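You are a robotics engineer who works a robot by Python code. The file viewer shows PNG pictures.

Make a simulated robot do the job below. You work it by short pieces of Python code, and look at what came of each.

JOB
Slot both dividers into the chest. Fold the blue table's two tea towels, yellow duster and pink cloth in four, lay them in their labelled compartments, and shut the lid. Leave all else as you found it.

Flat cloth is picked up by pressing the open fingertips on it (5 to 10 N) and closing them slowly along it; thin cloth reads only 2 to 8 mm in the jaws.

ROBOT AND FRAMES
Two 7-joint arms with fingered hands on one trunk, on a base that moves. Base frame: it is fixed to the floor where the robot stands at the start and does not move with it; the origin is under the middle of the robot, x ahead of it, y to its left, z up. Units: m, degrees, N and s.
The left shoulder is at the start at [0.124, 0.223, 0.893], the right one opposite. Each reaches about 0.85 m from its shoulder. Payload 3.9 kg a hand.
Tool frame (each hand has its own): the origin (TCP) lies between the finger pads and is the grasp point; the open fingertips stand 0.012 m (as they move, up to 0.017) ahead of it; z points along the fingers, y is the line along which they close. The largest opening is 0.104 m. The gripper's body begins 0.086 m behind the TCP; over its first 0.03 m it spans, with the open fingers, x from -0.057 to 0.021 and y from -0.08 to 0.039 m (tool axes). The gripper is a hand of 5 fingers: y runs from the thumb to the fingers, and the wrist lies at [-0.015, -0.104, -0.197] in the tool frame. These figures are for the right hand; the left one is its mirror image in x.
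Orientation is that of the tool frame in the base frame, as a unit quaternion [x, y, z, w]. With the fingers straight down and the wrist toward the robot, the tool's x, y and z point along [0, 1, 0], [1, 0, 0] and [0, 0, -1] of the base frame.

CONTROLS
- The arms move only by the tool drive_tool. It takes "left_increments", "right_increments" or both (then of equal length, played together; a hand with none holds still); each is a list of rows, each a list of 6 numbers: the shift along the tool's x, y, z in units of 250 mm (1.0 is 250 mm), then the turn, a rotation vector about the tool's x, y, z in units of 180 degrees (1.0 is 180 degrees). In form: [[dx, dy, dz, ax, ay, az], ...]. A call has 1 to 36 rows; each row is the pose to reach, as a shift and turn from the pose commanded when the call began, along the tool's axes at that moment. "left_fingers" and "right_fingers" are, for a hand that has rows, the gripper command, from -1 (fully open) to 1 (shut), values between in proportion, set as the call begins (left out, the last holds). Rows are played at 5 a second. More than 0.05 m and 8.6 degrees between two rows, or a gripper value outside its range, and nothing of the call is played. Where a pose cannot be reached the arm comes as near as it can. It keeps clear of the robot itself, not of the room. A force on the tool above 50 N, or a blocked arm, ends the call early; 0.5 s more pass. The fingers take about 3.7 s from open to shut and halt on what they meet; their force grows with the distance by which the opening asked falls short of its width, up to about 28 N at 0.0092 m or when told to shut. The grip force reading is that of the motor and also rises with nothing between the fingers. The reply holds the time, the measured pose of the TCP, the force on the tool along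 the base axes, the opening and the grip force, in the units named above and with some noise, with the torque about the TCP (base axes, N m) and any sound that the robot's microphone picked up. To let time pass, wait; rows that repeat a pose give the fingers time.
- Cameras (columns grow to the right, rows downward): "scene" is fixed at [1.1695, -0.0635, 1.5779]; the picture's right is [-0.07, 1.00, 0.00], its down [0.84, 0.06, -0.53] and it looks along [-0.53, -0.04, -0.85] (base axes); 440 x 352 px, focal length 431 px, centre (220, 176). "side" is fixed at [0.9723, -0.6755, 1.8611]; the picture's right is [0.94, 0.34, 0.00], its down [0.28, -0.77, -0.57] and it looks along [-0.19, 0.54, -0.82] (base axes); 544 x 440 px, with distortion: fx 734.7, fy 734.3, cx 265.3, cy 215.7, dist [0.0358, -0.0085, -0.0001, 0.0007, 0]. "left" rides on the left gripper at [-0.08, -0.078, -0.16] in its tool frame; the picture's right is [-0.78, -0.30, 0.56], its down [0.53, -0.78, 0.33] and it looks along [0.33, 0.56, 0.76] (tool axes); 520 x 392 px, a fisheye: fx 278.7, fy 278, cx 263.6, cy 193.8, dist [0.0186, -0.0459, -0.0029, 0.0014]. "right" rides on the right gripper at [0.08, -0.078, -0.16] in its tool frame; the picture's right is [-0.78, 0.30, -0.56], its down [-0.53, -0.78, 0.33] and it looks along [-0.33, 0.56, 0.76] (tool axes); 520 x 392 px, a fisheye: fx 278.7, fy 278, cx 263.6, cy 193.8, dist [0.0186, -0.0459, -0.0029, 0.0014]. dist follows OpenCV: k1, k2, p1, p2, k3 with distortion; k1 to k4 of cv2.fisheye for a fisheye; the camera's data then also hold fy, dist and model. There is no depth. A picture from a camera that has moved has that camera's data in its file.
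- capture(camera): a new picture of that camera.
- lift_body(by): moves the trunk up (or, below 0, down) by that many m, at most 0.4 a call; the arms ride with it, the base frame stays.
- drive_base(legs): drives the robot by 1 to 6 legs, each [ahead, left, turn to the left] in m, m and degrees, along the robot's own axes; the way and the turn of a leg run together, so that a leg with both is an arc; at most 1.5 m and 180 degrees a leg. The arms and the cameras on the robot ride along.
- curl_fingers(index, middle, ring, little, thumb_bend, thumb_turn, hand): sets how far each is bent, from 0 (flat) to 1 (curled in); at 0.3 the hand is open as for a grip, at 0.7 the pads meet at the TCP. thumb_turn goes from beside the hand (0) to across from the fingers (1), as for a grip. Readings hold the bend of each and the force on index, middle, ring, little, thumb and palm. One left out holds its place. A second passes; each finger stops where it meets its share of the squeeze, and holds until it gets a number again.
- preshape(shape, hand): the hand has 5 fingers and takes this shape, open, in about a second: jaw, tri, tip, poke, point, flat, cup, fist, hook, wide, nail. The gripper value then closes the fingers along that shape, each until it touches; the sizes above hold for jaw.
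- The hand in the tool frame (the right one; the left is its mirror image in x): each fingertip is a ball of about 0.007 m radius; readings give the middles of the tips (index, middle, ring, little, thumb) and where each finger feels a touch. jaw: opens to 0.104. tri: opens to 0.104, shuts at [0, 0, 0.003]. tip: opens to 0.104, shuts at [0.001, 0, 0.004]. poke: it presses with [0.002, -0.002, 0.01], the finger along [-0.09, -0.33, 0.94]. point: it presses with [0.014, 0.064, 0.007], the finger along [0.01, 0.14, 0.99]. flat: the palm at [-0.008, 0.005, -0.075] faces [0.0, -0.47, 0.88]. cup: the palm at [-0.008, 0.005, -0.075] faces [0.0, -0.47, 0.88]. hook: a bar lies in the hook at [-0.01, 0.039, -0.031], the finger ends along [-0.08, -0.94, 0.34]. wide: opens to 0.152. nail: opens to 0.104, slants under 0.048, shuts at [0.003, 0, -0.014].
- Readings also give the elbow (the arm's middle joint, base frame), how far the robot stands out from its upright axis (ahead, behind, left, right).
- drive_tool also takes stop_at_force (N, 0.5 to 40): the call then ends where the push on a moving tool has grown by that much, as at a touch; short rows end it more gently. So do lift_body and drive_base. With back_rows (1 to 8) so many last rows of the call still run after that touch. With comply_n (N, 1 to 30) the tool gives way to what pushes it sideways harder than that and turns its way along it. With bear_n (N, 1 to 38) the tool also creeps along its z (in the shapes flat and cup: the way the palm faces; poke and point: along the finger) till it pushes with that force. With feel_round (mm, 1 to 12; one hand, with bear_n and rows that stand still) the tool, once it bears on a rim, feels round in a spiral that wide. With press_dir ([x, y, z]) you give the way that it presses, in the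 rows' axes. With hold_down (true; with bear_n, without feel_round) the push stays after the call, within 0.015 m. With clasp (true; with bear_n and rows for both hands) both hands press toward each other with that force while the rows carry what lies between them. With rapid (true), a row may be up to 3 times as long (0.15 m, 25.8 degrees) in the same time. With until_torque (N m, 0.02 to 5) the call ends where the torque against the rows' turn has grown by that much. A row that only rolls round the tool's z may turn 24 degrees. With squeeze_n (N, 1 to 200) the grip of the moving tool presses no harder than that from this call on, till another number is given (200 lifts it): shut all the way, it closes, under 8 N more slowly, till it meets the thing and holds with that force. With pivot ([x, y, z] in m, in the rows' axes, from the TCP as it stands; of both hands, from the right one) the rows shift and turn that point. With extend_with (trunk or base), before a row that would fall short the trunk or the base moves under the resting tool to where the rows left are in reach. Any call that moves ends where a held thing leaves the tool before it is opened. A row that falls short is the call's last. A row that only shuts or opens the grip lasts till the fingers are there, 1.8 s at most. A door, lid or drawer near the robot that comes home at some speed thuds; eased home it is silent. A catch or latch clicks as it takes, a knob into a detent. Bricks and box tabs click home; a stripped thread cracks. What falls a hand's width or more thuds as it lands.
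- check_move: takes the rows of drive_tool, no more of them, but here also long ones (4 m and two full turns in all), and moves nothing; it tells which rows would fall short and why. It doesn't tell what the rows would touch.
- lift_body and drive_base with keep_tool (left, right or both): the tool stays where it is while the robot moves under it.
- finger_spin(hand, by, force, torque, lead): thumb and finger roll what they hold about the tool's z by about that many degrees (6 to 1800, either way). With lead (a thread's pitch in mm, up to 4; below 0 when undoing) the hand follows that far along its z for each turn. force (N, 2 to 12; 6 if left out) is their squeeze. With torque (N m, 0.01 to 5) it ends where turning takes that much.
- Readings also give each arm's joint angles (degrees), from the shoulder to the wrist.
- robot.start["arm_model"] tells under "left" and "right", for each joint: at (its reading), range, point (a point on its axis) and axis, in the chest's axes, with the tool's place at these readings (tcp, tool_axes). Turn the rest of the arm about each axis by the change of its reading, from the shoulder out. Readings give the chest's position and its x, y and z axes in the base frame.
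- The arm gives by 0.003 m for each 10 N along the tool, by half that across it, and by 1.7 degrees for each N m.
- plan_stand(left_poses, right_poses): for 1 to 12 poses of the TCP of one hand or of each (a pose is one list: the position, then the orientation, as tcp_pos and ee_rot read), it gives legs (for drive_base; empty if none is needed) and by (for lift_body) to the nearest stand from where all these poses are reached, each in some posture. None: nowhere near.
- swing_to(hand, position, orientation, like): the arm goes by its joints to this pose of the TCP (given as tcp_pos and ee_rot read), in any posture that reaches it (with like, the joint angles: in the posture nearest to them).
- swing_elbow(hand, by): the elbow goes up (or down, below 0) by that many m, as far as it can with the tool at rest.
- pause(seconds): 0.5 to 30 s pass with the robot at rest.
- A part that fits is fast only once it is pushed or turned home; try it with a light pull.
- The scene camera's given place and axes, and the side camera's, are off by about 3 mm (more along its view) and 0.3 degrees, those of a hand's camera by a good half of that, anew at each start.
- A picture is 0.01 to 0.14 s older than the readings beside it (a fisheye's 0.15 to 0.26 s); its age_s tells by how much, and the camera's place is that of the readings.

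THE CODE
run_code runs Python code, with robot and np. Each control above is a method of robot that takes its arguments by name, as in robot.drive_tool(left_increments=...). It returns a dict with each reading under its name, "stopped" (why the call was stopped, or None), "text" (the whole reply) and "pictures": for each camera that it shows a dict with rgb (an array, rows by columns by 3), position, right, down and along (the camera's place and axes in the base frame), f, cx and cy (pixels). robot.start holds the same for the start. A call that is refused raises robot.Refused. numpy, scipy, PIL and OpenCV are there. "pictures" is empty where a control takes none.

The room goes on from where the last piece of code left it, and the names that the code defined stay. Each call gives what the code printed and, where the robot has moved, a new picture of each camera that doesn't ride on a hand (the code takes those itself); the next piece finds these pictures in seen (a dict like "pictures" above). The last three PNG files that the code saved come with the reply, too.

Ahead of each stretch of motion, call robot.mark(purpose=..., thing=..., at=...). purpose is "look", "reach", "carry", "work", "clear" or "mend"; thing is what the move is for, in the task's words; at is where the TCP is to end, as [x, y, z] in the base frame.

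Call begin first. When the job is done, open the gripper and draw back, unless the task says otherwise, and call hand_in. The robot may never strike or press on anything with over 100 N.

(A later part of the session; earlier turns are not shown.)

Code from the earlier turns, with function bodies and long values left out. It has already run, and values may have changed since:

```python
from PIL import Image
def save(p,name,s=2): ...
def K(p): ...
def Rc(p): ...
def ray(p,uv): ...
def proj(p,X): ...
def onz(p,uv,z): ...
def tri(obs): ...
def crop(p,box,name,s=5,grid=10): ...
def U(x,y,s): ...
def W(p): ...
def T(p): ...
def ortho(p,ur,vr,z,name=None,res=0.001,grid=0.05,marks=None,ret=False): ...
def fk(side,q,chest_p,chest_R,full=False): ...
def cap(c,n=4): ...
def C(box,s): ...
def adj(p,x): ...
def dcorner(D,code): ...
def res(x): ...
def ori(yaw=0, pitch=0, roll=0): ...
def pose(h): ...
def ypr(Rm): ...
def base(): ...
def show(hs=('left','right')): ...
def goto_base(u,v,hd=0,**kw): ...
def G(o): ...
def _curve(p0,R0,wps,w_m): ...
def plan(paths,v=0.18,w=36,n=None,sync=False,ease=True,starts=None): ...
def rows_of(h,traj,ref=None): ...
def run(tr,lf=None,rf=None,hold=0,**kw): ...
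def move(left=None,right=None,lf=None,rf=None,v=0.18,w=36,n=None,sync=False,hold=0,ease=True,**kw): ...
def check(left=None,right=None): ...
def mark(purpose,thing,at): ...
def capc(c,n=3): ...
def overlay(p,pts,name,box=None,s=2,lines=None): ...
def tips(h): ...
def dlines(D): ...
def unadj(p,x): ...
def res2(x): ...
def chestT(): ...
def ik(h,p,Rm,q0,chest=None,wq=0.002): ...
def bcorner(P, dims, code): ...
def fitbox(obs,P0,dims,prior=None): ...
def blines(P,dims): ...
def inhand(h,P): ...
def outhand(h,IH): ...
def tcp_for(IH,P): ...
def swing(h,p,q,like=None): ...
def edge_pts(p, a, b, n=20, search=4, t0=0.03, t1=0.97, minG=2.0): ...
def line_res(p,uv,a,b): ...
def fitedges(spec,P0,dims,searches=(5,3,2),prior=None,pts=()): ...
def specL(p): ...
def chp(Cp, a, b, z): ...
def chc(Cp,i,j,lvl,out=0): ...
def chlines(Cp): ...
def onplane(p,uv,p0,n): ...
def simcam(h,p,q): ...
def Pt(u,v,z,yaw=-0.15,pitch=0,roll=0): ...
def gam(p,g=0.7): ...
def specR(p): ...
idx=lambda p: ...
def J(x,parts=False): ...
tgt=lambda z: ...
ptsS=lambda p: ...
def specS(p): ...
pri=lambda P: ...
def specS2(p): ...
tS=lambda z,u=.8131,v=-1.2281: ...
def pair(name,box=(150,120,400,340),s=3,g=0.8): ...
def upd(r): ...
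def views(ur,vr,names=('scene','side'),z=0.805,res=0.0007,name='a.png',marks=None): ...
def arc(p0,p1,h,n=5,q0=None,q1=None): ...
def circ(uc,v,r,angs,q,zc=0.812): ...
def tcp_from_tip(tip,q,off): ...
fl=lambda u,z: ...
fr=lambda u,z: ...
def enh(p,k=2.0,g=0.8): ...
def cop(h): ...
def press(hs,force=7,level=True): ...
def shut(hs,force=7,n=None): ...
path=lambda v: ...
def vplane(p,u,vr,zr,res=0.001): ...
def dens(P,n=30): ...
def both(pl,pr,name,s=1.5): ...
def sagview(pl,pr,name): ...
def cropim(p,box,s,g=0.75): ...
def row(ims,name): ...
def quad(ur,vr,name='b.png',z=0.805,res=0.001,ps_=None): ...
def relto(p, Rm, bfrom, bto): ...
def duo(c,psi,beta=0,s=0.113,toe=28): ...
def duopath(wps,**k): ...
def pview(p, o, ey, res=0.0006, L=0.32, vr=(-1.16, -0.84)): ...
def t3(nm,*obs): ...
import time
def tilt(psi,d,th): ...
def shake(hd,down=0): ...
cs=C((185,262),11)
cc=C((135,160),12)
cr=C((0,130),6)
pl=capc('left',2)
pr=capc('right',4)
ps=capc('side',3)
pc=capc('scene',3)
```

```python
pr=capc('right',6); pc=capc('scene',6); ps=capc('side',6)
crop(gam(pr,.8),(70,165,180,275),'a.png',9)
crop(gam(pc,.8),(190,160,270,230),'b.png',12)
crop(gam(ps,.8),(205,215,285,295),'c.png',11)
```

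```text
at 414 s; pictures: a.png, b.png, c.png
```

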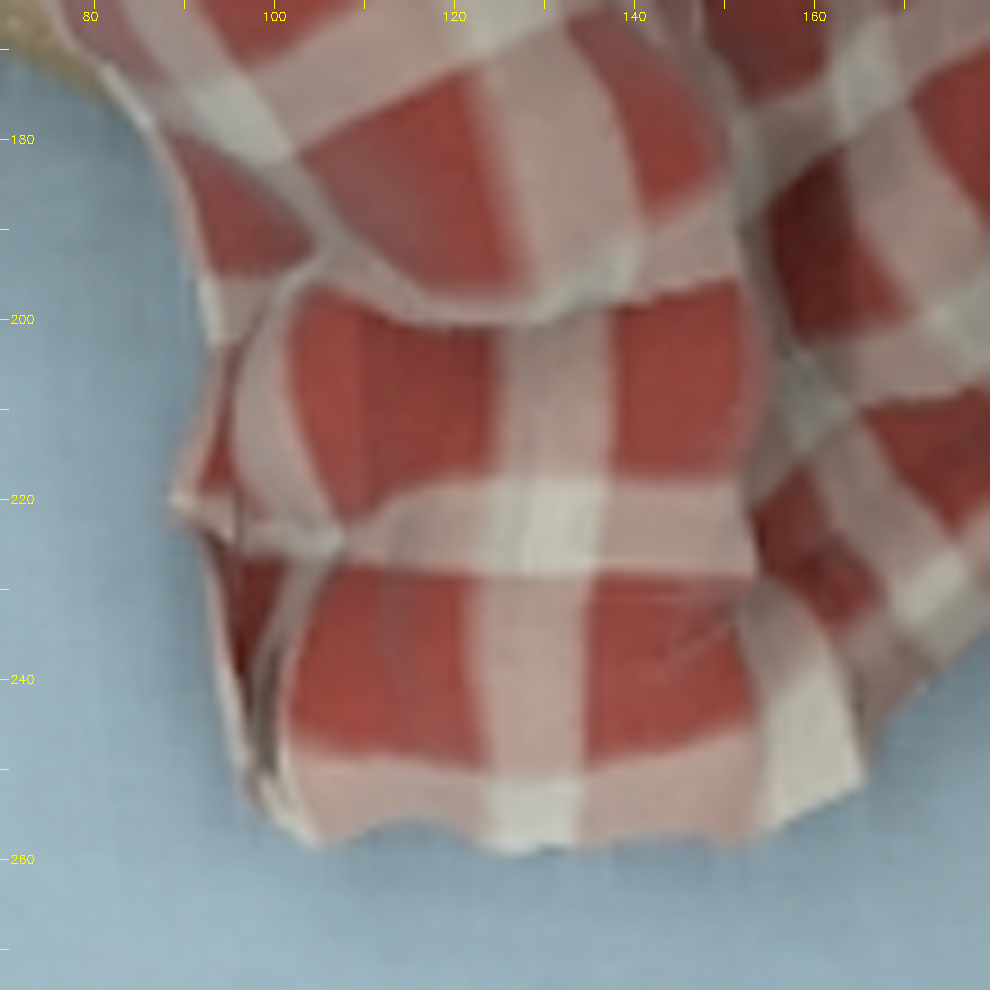

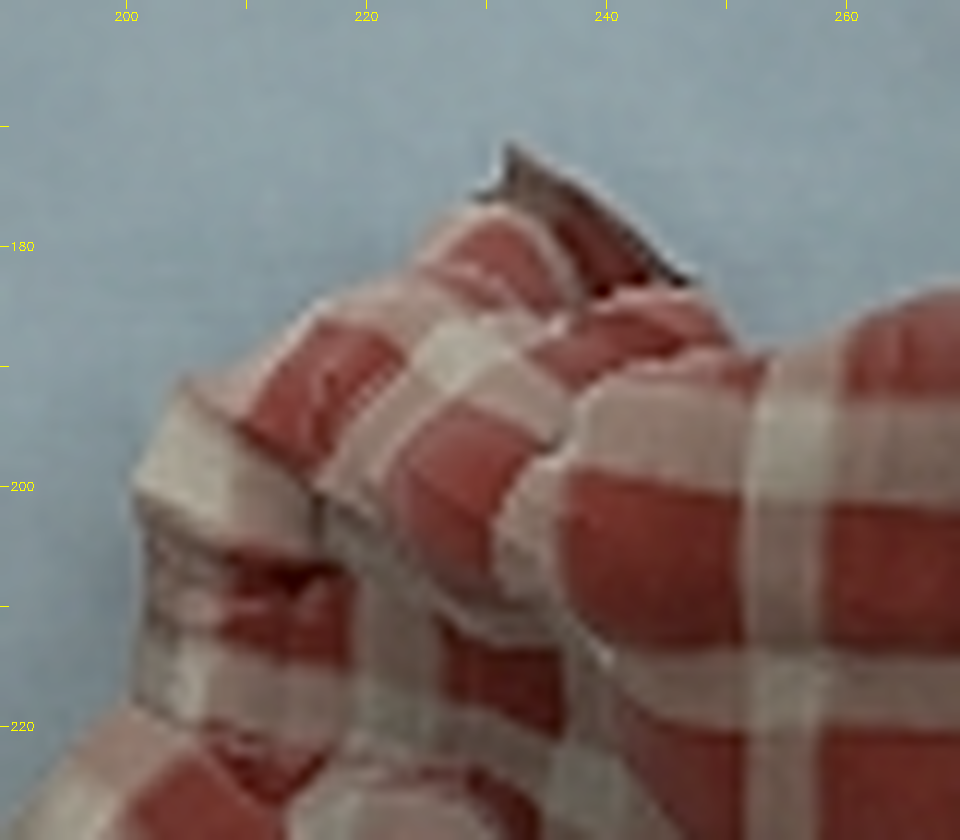

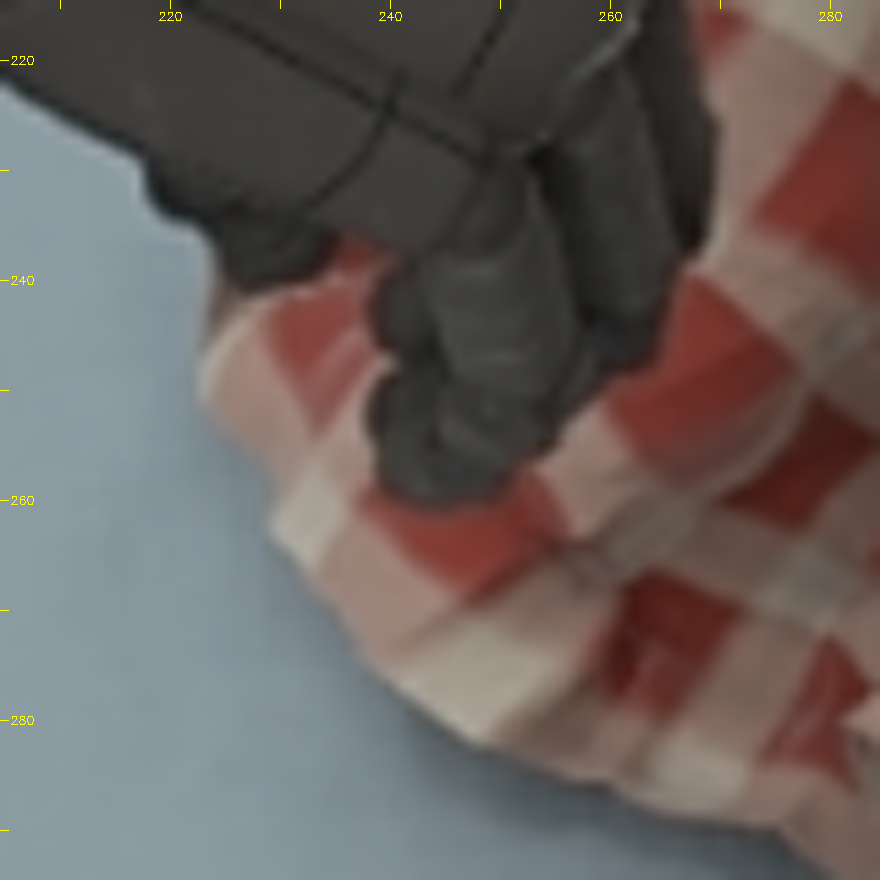

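```python
cr=C((70,165),9); cc=C((190,160),12); cs=C((205,215),11)
t3('tip',(pr,cr(250,797)),(pc,cc(512,143)))
t3('hem bump',(pr,cr(170,497)),(pc,cc(692,282)))
t3('stripe1 edge',(pr,cr(300,835)),(pc,cc(485,205)),(ps,cs(200,385)))
t3('stripe2 edge',(pr,cr(520,852)),(pc,cc(400,280)),(ps,cs(275,525)))
t3('sq2',(pr,cr(548,525)),(pc,cc(465,360)))
t3('sq1',(pr,cr(320,540)),(pc,cc(565,320)))
t3('stripe3 edge',(pr,cr(765,832)),(pc,cc(185,378)),(ps,cs(380,672)))
row([ortho(gam(p,.85),(0.58,0.76),(-0.36,-0.18),0.83,None,res=0.0003,grid=0.02) for p in (pr,pc)],'c.png')
```

```text
tip [ 0.6329 -0.2714  0.8269] [(np.float64(-1.2), np.float64(-1.0)), (np.float64(-0.9), np.float64(0.1))]
hem bump [ 0.6621 -0.244   0.8184] [(np.float64(0.7), np.float64(0.6)), (np.float64(0.6), np.float64(-0.1))]
stripe1 edge [ 0.6333 -0.2779  0.8084] [(np.float64(-2.2), np.float64(-0.5)), (np.float64(-1.8), np.float64(0.5)), (np.float64(0.6), np.float64(-0.8))]
stripe2 edge [ 0.6468 -0.3019  0.8117] [(np.float64(-4.8), np.float64(-2.1)), (np.float64(-4.4), np.float64(1.1)), (np.float64(0.7), np.float64(-2.0))]
sq2 [ 0.6815 -0.2901  0.8418] [(np.float64(-0.1), np.float64(-0.1)), (np.float64(-0.1), np.float64(0.0))]
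sq1 [ 0.6674 -0.2666  0.8233] [(np.float64(1.5), np.float64(1.3)), (np.float64(1.2), np.float64(-0.2))]
stripe3 edge [ 0.6644 -0.3354  0.8233] [(np.float64(-0.7), np.float64(0.3)), (np.float64(-0.9), np.float64(0.5)), (np.float64(0.2), np.float64(-0.9))]
at 414 s; pictures: c.png
```

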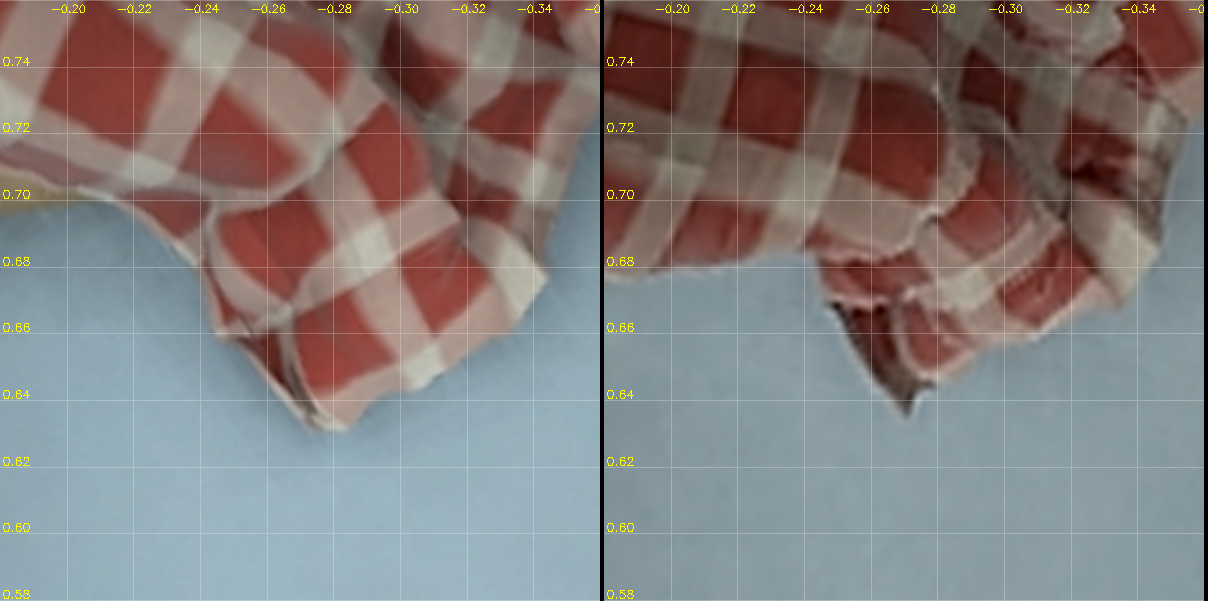

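```python
gR=np.array([0.6455,-0.2615,0.838]); qR=ori(-45,-0.3)
Rr=[((0.645,-0.285,0.90),ori(-35,0)),(gR,qR)]
r=check(right=Rr+[(gR-[0,0,0.025],qR)])
if 'every row' in r['text']:
    mark('reach','red tea towel',gR-[0,0,0.024])
    r=move(right=Rr,v=0.15,rf=G(0.022)); show(['right']); print(tips('right'))
    pr=capc('right',4); pc=capc('scene',3); row([cropim(pr,(160,150,360,350),4,.8),cropim(pc,(190,130,290,230),8,.8)],'a.png')
```

```text
every row is in reach
right fingertips at the last pose, as now bent (base frame): [[0.704, -0.06, 0.809], [0.696, -0.075, 0.809], [0.689, -0.091, 0.813], [0.684, -0.104, 0.825], [0.685, -0.057, 0.81]]
t 416.7 stopped: None | base [ 0.1939 -0.2769 -0.3   ] chest [ 0.1684 -0.2763  1.2109] [-0.325, 0.066]
  right [ 0.6451 -0.262   0.8379] ypr [-44.8  -0.4  -0.1] F [-0.5  0.1  0.5] M [ 0.   -0.02  0.02] open 0.0201 ff [0.1, 0.1, 0.0, 0.0, 0.0, 0.1] 
     q [70.1, 1.9, -96.8, 83.7, 40.8, -104.5, 127.9] elb [ 0.5109 -0.494   1.092 ]
[[ 0.662  -0.2713  0.8332]
 [ 0.6498 -0.2823  0.8335]
 [ 0.6391 -0.2952  0.8378]
 [ 0.6306 -0.306   0.8492]
 [ 0.631  -0.2489  0.8346]]
at 417 s; pictures: scene, side, a.png
```

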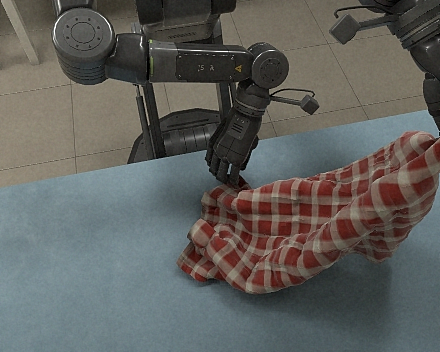

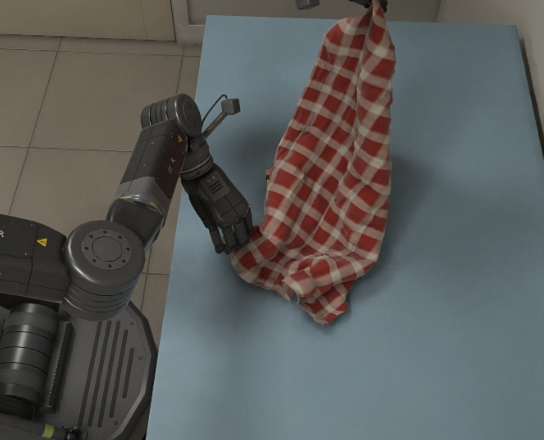

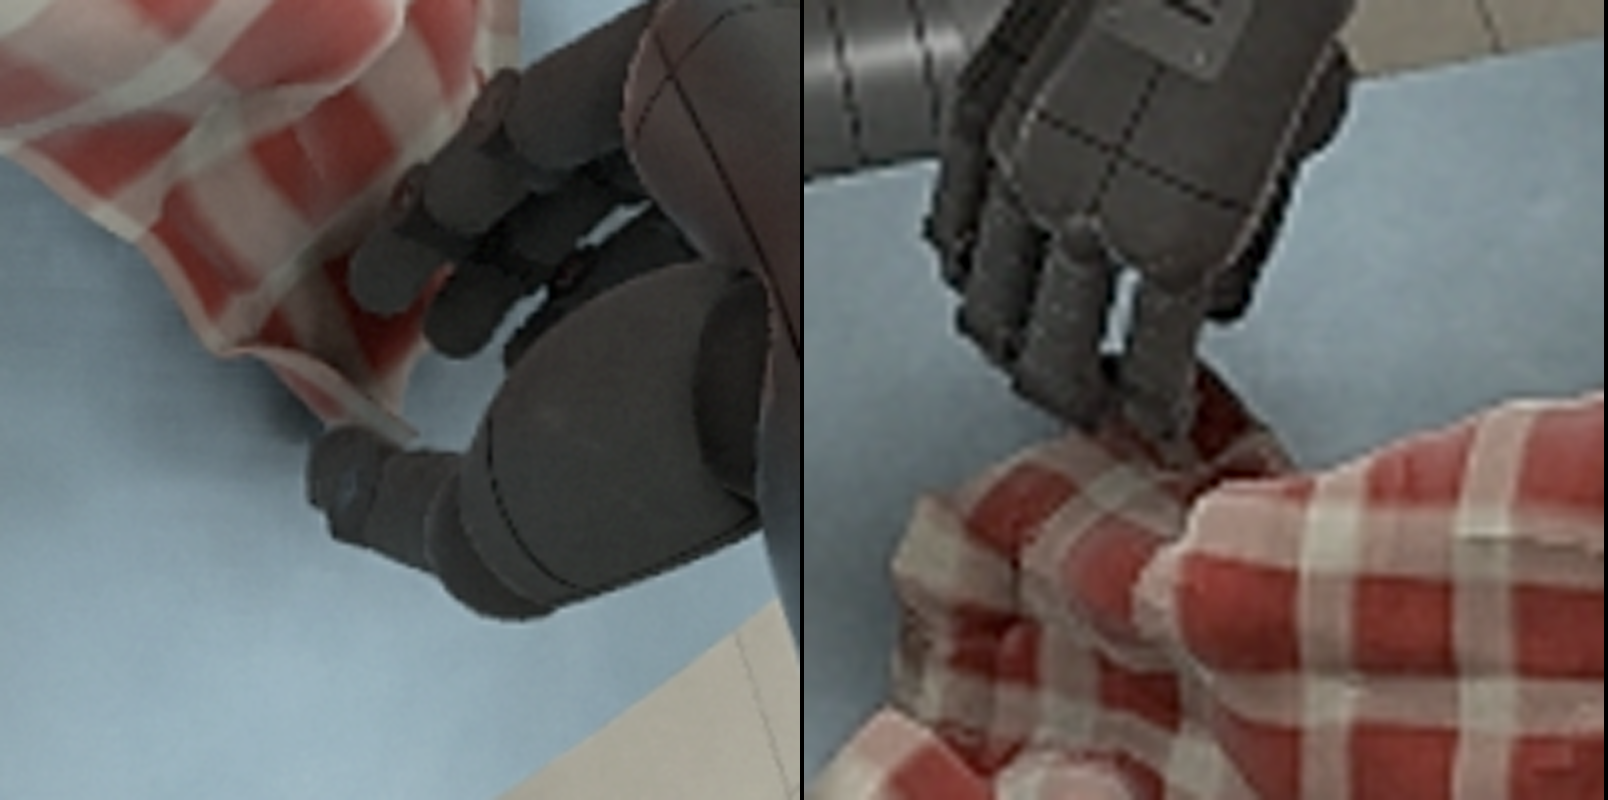

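```python
c2=C((160,150),4)
print(T(onz(pr,c2(416,436),0.827)),T(onz(pr,c2(300,352),0.826)),T(onz(pr,c2(220,352),0.818)))
mark('work','red tea towel',(0.644,-0.2605,0.816))
r=move(right=[((0.644,-0.2605,0.8155),qR)],v=0.06)
pr=capc('right',2); i1=cropim(pr,(160,150,360,350),4,.8)
r=upd(robot.drive_tool(right_increments=[[0]*6],right_fingers=1)); show(['right'])
pr=capc('right',3); row([i1,cropim(pr,(160,150,360,350),4,.8)],'a.png')
```

```text
[ 0.6326 -0.2694  0.827 ] [ 0.6544 -0.2522  0.826 ] [ 0.6592 -0.2409  0.818 ]
t 420.4 stopped: None | base [ 0.1939 -0.2769 -0.3   ] chest [ 0.1683 -0.2763  1.2109] [-0.325, 0.066]
  right [ 0.6443 -0.2599  0.8155] ypr [-45.2  -0.3  -0.2] F [-0.4  0.   0.5] M [-0.02 -0.03  0.03] open 0.0 ff [0.0, 0.0, 0.1, 0.0, 0.0, 0.0] 
     q [67.9, 0.9, -97.9, 80.8, 39.1, -102.6, 128.2] elb [ 0.5054 -0.4881  1.08  ]
at 421 s; pictures: scene, side, a.png
```

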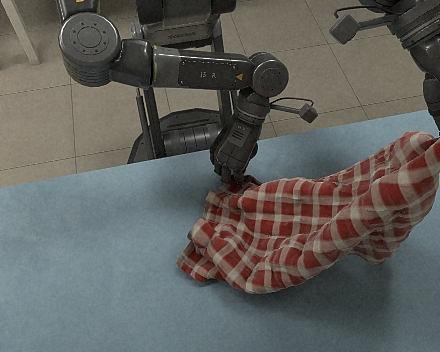

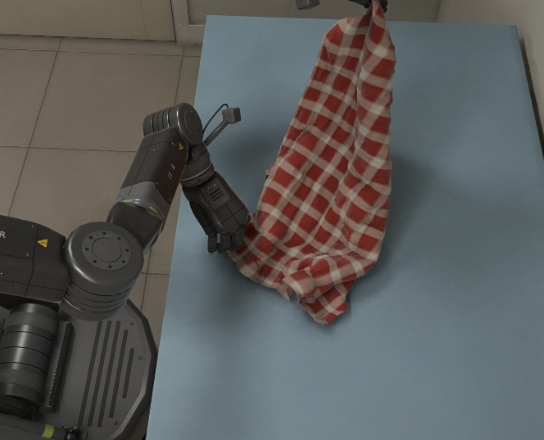

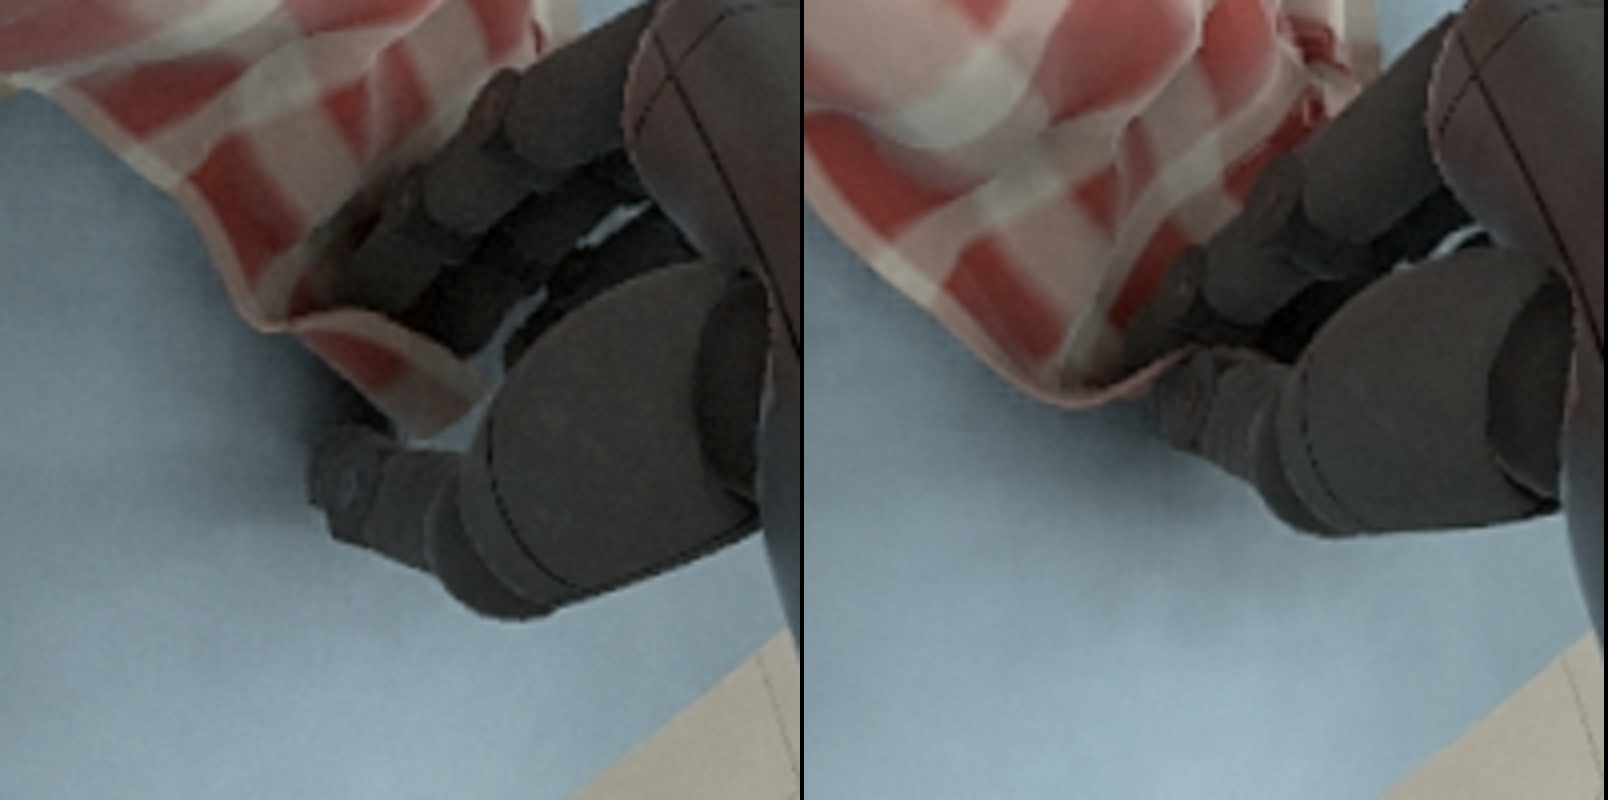

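```python
L=[((0.825,-0.05,1.16),ori(15,-25)),((0.765,-0.046,1.19),ori(7,-25)),((0.70,-0.042,1.21),ori(0,-25))]
Rr=[((0.65,-0.32,0.93),ori(-33,-3)),((0.68,-0.44,1.09),ori(-14,-15)),((0.70,-0.512,1.21),ori(0,-25))]
r=check(L,Rr)
if 'every row' in r['text']:
    mark('carry','red tea towel',Rr[-1][0])
    r=move(L,Rr,v=0.16,sync=True,hold=2); show()
    ps=capc('side',2); pl=capc('left',2); pr=capc('right',2); pc=capc('scene',2)
    sagview(pl,pr,'a.png'); save(gam(pc,.8),'b.png',2)
```

```text
every row is in reach
left fingertips at the last pose, as now bent (base frame): [[0.688, 0.158, 1.208], [0.68, 0.175, 1.207], [0.673, 0.191, 1.21], [0.666, 0.204, 1.222], [0.681, 0.167, 1.21]]
right fingertips at the last pose, as now bent (base frame): [[0.822, -0.279, 1.206], [0.826, -0.296, 1.207], [0.827, -0.313, 1.208], [0.828, -0.329, 1.221], [0.817, -0.29, 1.205]]
t 425.5 stopped: None | base [ 0.1939 -0.2769 -0.3   ] chest [ 0.1668 -0.2777  1.2108] [-0.325, 0.066]
  left [ 0.6997 -0.042   1.2107] ypr [  0.  -25.1   0.3] F [-0.2 -0.4 -0.2] M [0.03 0.01 0.09] open 0.0 ff [0.0, 0.0, 0.0, 0.0, 0.0, 0.0] 
     q [133.6, 59.9, -113.0, 121.6, 57.8, -63.6, 71.6] elb [0.346  0.2184 1.327 ]
  right [ 0.6993 -0.5137  1.2088] ypr [ -0.3 -25.1   0.3] F [-1.4 -0.1 -0.6] M [ 0.   -0.16 -0.01] open 0.0 ff [0.0, 0.1, 0.0, 0.0, 0.0, 0.0] 
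     q [107.1, 61.3, -81.9, 121.6, 53.7, -74.3, 64.0] elb [ 0.3713 -0.7796  1.262 ]
at 426 s; pictures: scene, side, a.png, b.png
```

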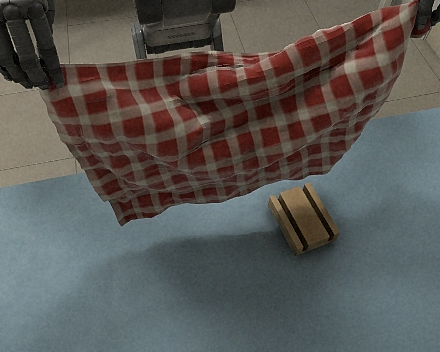

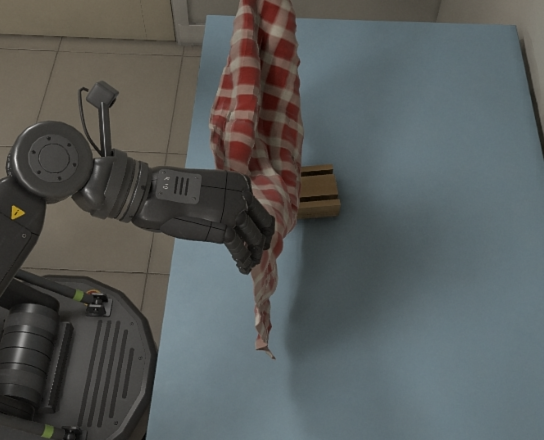

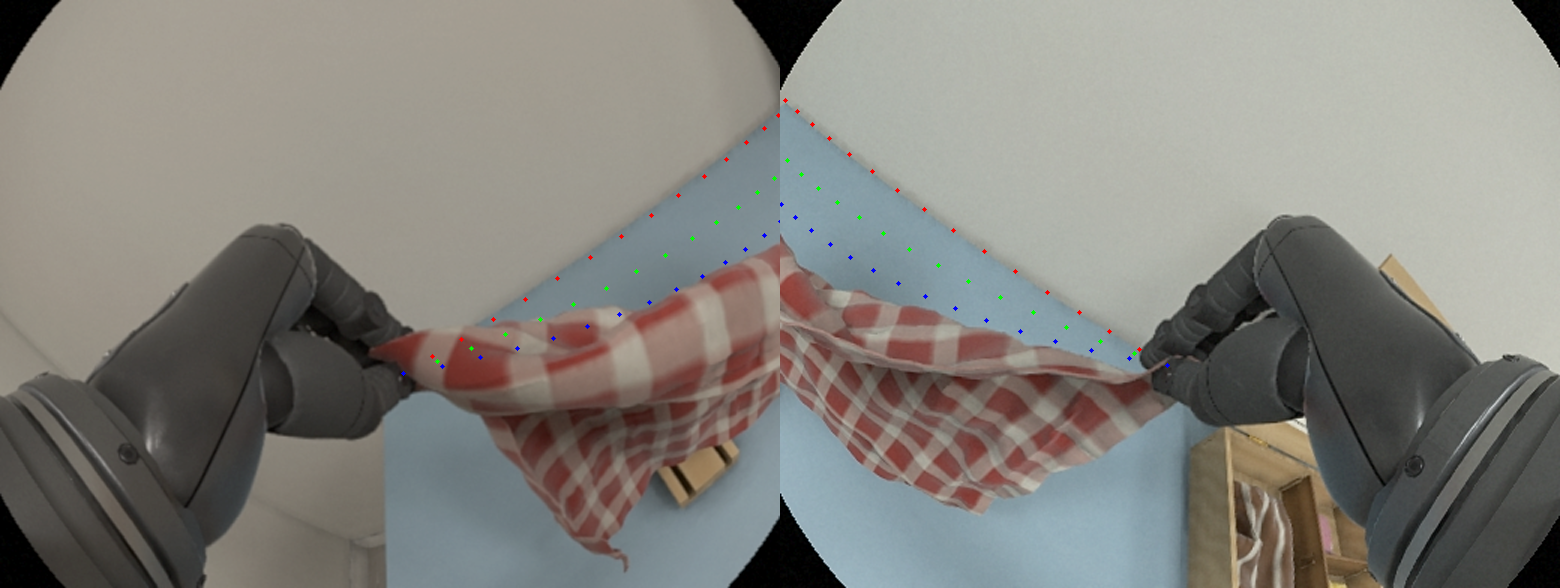

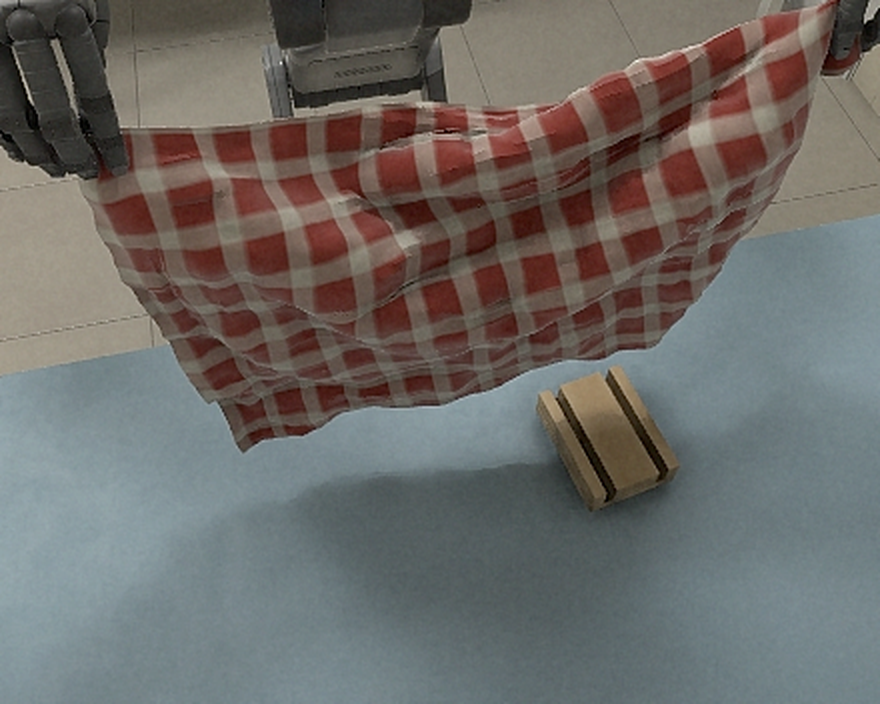

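```python
mark('work','red tea towel',(0.70,-0.529,1.21))
r=move([((0.70,-0.025,1.21),ori(0,-25))],[((0.70,-0.529,1.21),ori(0,-25))],n=4,hold=3,stop_at_force=3); show()
ps=capc('side',2); pl=capc('left',2); pr=capc('right',2); pc=capc('scene',2)
sagview(pl,pr,'a.png'); Image.fromarray(vplane(gam(pc,.75),0.70,(-0.62,0.06),(0.8,1.25),0.0007)).save('b.png')
row([cropim(pl,(220,190,480,392),4,.8)],'c.png')
```

```text
t 427.8 stopped: None | base [ 0.1939 -0.2769 -0.3   ] chest [ 0.1668 -0.2778  1.2108] [-0.325, 0.066]
  left [ 0.7002 -0.0243  1.2097] ypr [ -0.1 -24.8  -0.3] F [-0.3 -0.3  0.3] M [0.02 0.04 0.06] open 0.0 ff [0.0, 0.1, 0.1, 0.0, 0.0, 0.0] 
     q [133.5, 63.2, -113.0, 121.0, 58.7, -61.7, 67.9] elb [0.3343 0.2282 1.316 ]
  right [ 0.7003 -0.5288  1.2098] ypr [  0.2 -25.1   0.2] F [-1.4 -0.1 -0.3] M [ 0.02 -0.11  0.01] open 0.0 ff [0.0, 0.0, 0.0, 0.0, 0.1, 0.0] 
     q [106.7, 63.6, -81.4, 120.8, 55.0, -72.1, 61.0] elb [ 0.3598 -0.7866  1.258 ]
at 429 s; pictures: scene, side, a.png, b.png, c.png
```

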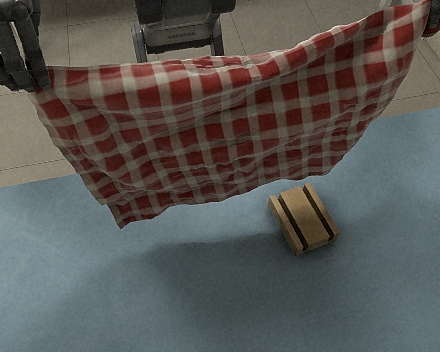

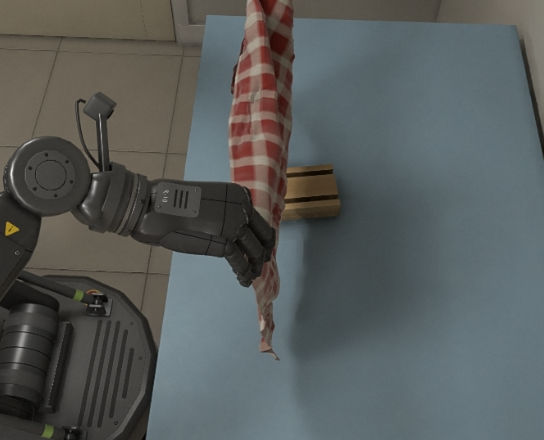

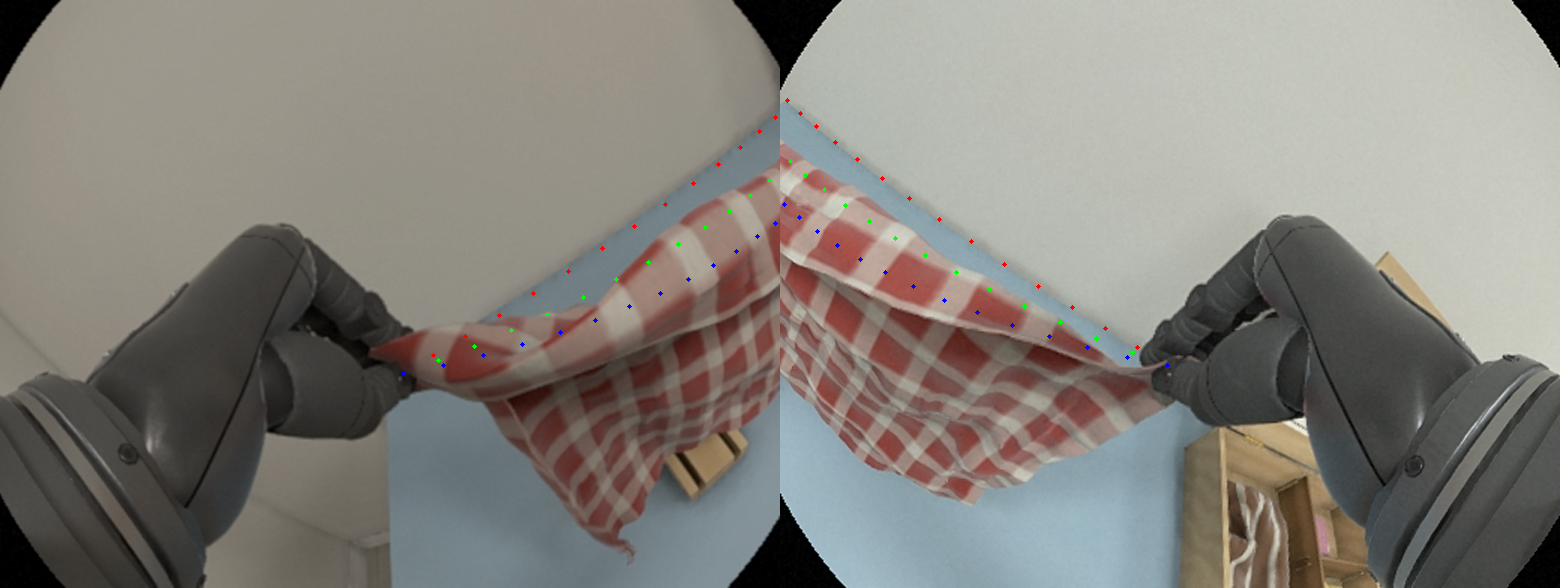

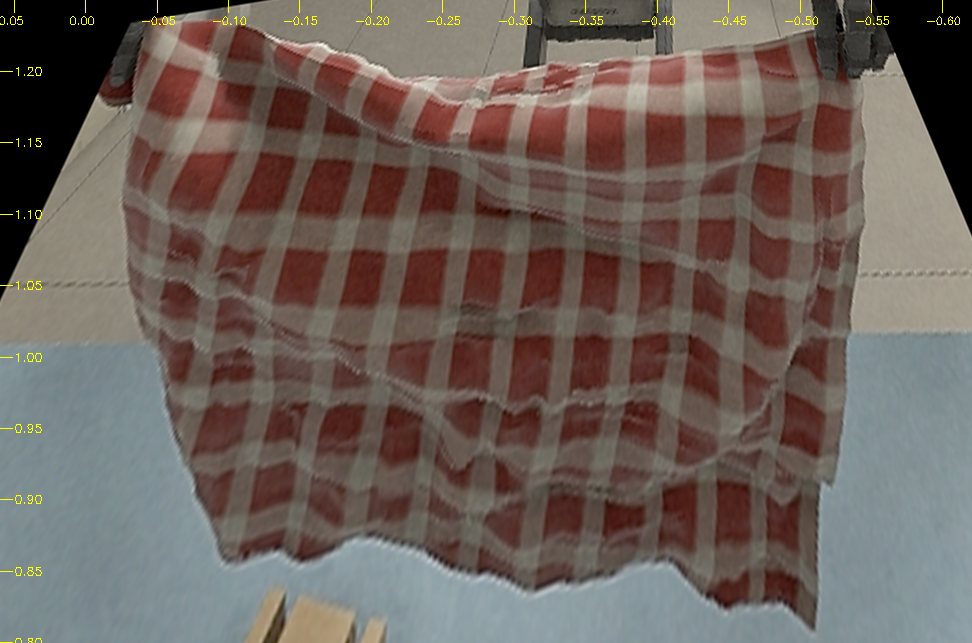

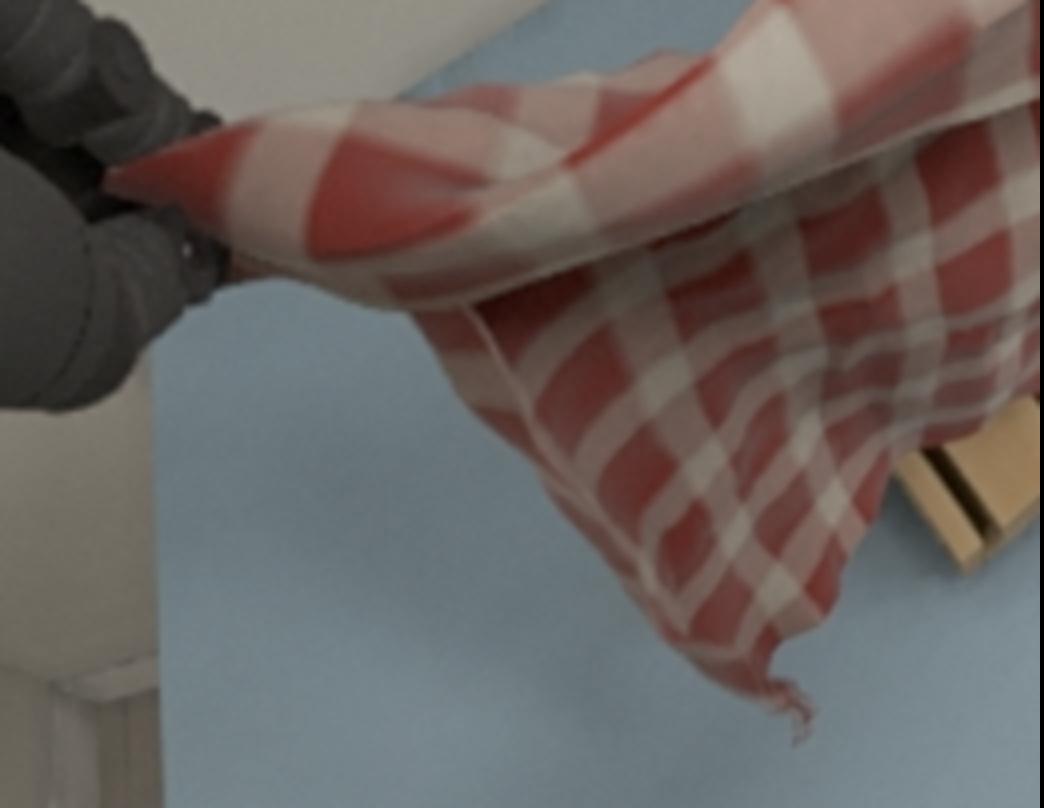

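```python
mark('carry','red tea towel',(0.655,-0.785,1.21))
r=goto_base(0.15,-0.533,0); show()
time.sleep(1.5)
ps=capc('side',2); pl=capc('left',2); pr=capc('right',2); pc=capc('scene',2)
both(pl,pr,'a.png'); row([cropim(pc,(120,10,300,220),4,.75),cropim(ps,(150,50,300,330),3,.8)],'b.png')
```

```text
t 431.5 stopped: None | base [ 0.149  -0.5365  0.1   ] chest [ 0.1221 -0.5339  1.2108] [-0.325, 0.066]
  left [ 0.6542 -0.2781  1.21  ] ypr [  0.  -24.8  -0.2] F [ 0.2 -0.2  0.1] M [-0.01  0.09  0.02] open 0.0 ff [0.1, 0.1, 0.0, 0.1, 0.0, 0.0] 
     q [133.5, 63.1, -112.9, 121.0, 58.7, -61.8, 68.0] elb [ 0.2879 -0.0263  1.316 ]
  right [ 0.6567 -0.7824  1.2098] ypr [  0.6 -25.    0. ] F [-1.1 -0.3 -0.4] M [ 0.04 -0.12  0.03] open 0.0 ff [0.0, 0.0, 0.1, 0.0, 0.0, 0.0] 
     q [106.8, 63.6, -81.4, 120.8, 55.1, -72.4, 60.7] elb [ 0.3187 -1.0406  1.258 ]
at 434 s; pictures: scene, side, a.png, b.png
```

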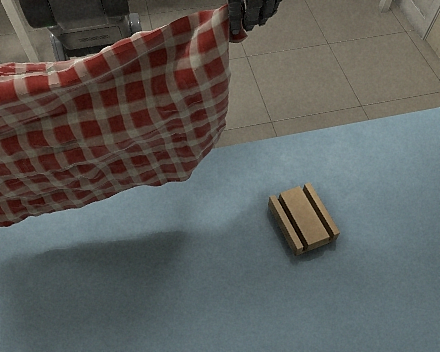

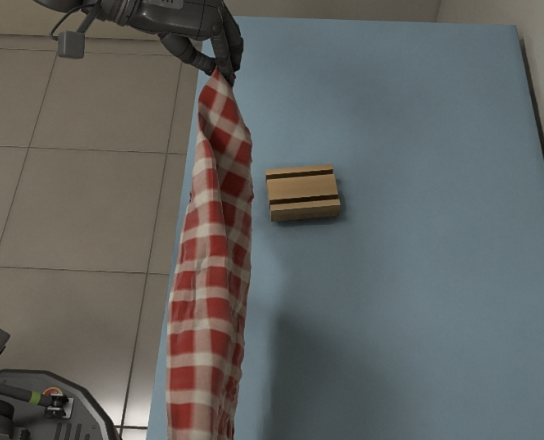

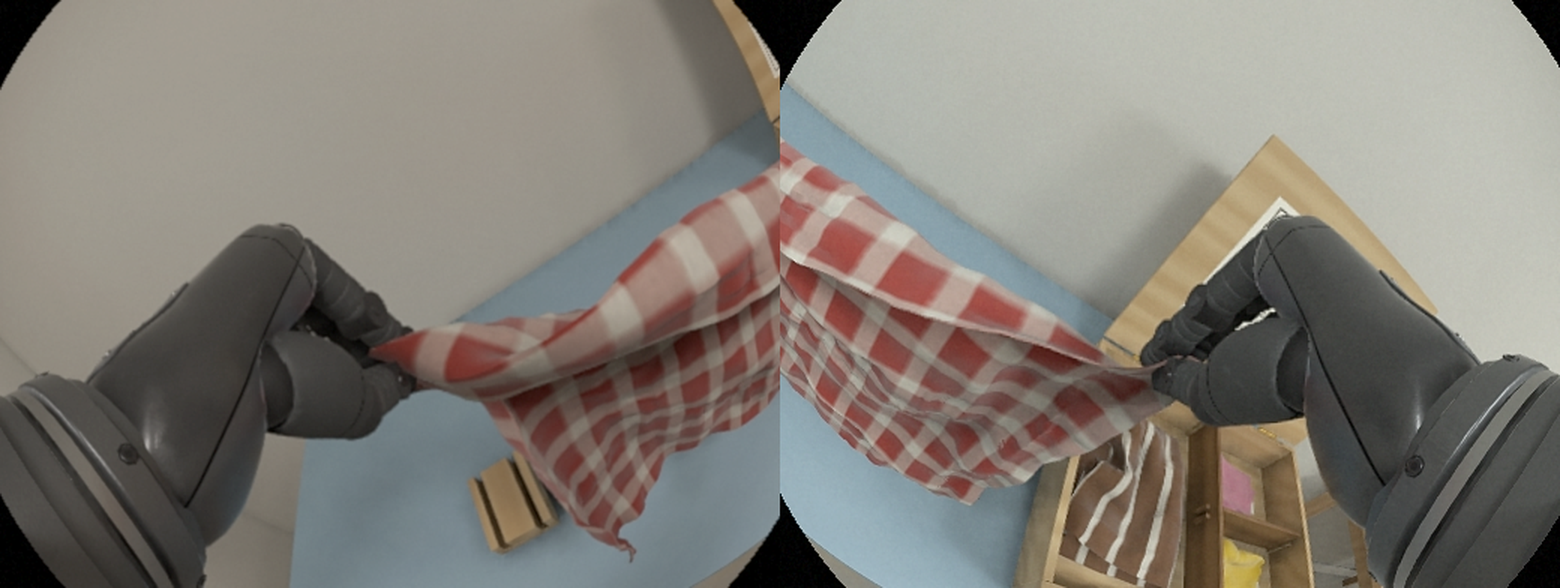

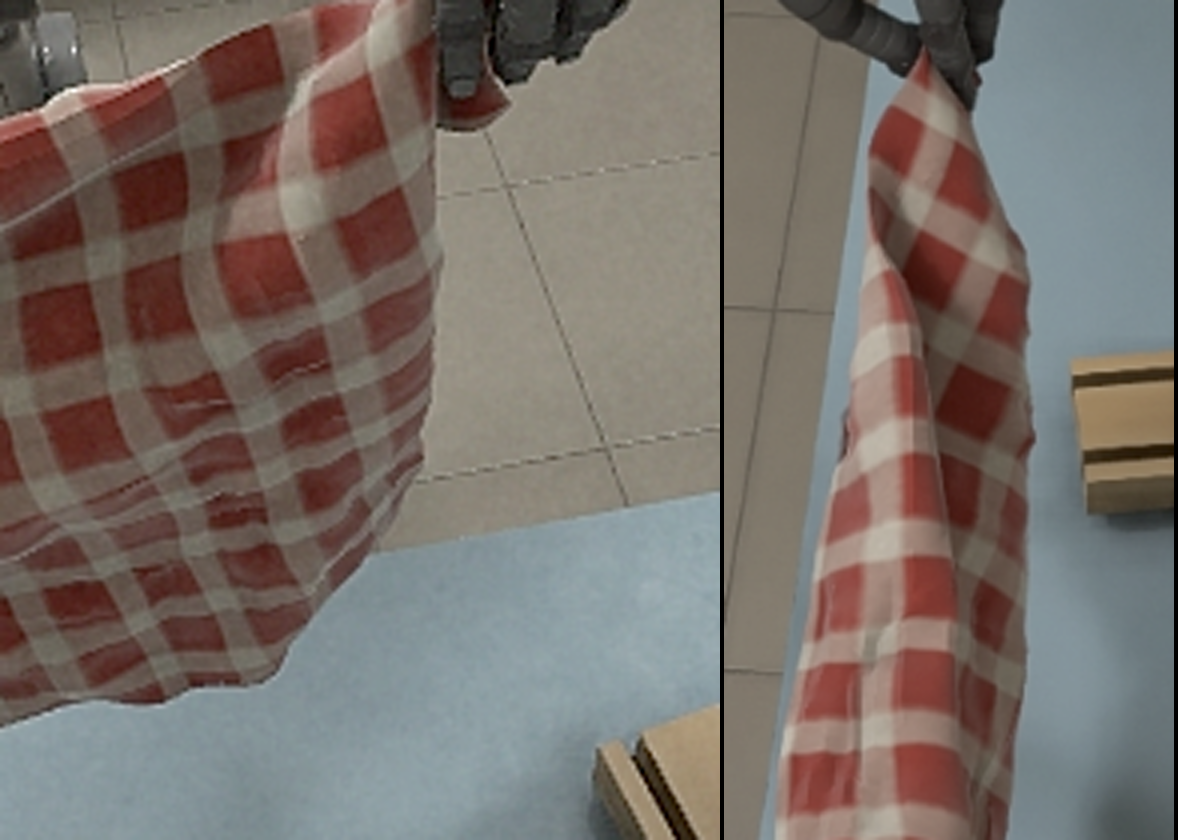

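```python
pl=capc('left',3); ps=capc('side',3); pc=capc('scene',3); pr=capc('right',3)
row([cropim(pl,(320,250,480,392),6,.8),cropim(ps,(160,160,230,240),8,.8)],'a.png')
t3('Q',(pl,U(631,560,1.5)),(ps,(190,198)))
t3('fold bottom',(pl,U(645,517,1.5)),(pc,(188,180)))
t3('R1',(pr,U(972-780,505,1.5)),(pr,U(972-780,505,1.5))) if False else None
for z in (0.85,0.87,0.89): print(z,T(onz(pl,U(631,560,1.5),z)),T(onz(pr,U(972-780,505,1.5),z)),T(onz(pc,(188,180),z)),T(onz(pc,(60,209),z)))
```

```text
Q [ 0.5899 -0.3101  0.9897] [(np.float64(-4.1), np.float64(-2.8)), (np.float64(-4.0), np.float64(2.3))]
fold bottom [ 0.6506 -0.3441  0.8575] [(np.float64(10.6), np.float64(-5.7)), (np.float64(9.7), np.float64(-2.4))]
0.85 [ 0.6115 -0.2952  0.85  ] [ 0.6926 -0.7816  0.85  ] [ 0.647 -0.363  0.85 ] [ 0.6547 -0.61    0.85  ]
0.87 [ 0.6075 -0.2978  0.87  ] [ 0.6851 -0.7782  0.87  ] [ 0.6595 -0.3641  0.87  ] [ 0.667  -0.6042  0.87  ]
0.89 [ 0.6036 -0.3005  0.89  ] [ 0.6776 -0.7749  0.89  ] [ 0.672  -0.3652  0.89  ] [ 0.6792 -0.5984  0.89  ]
at 434 s; pictures: a.png
```

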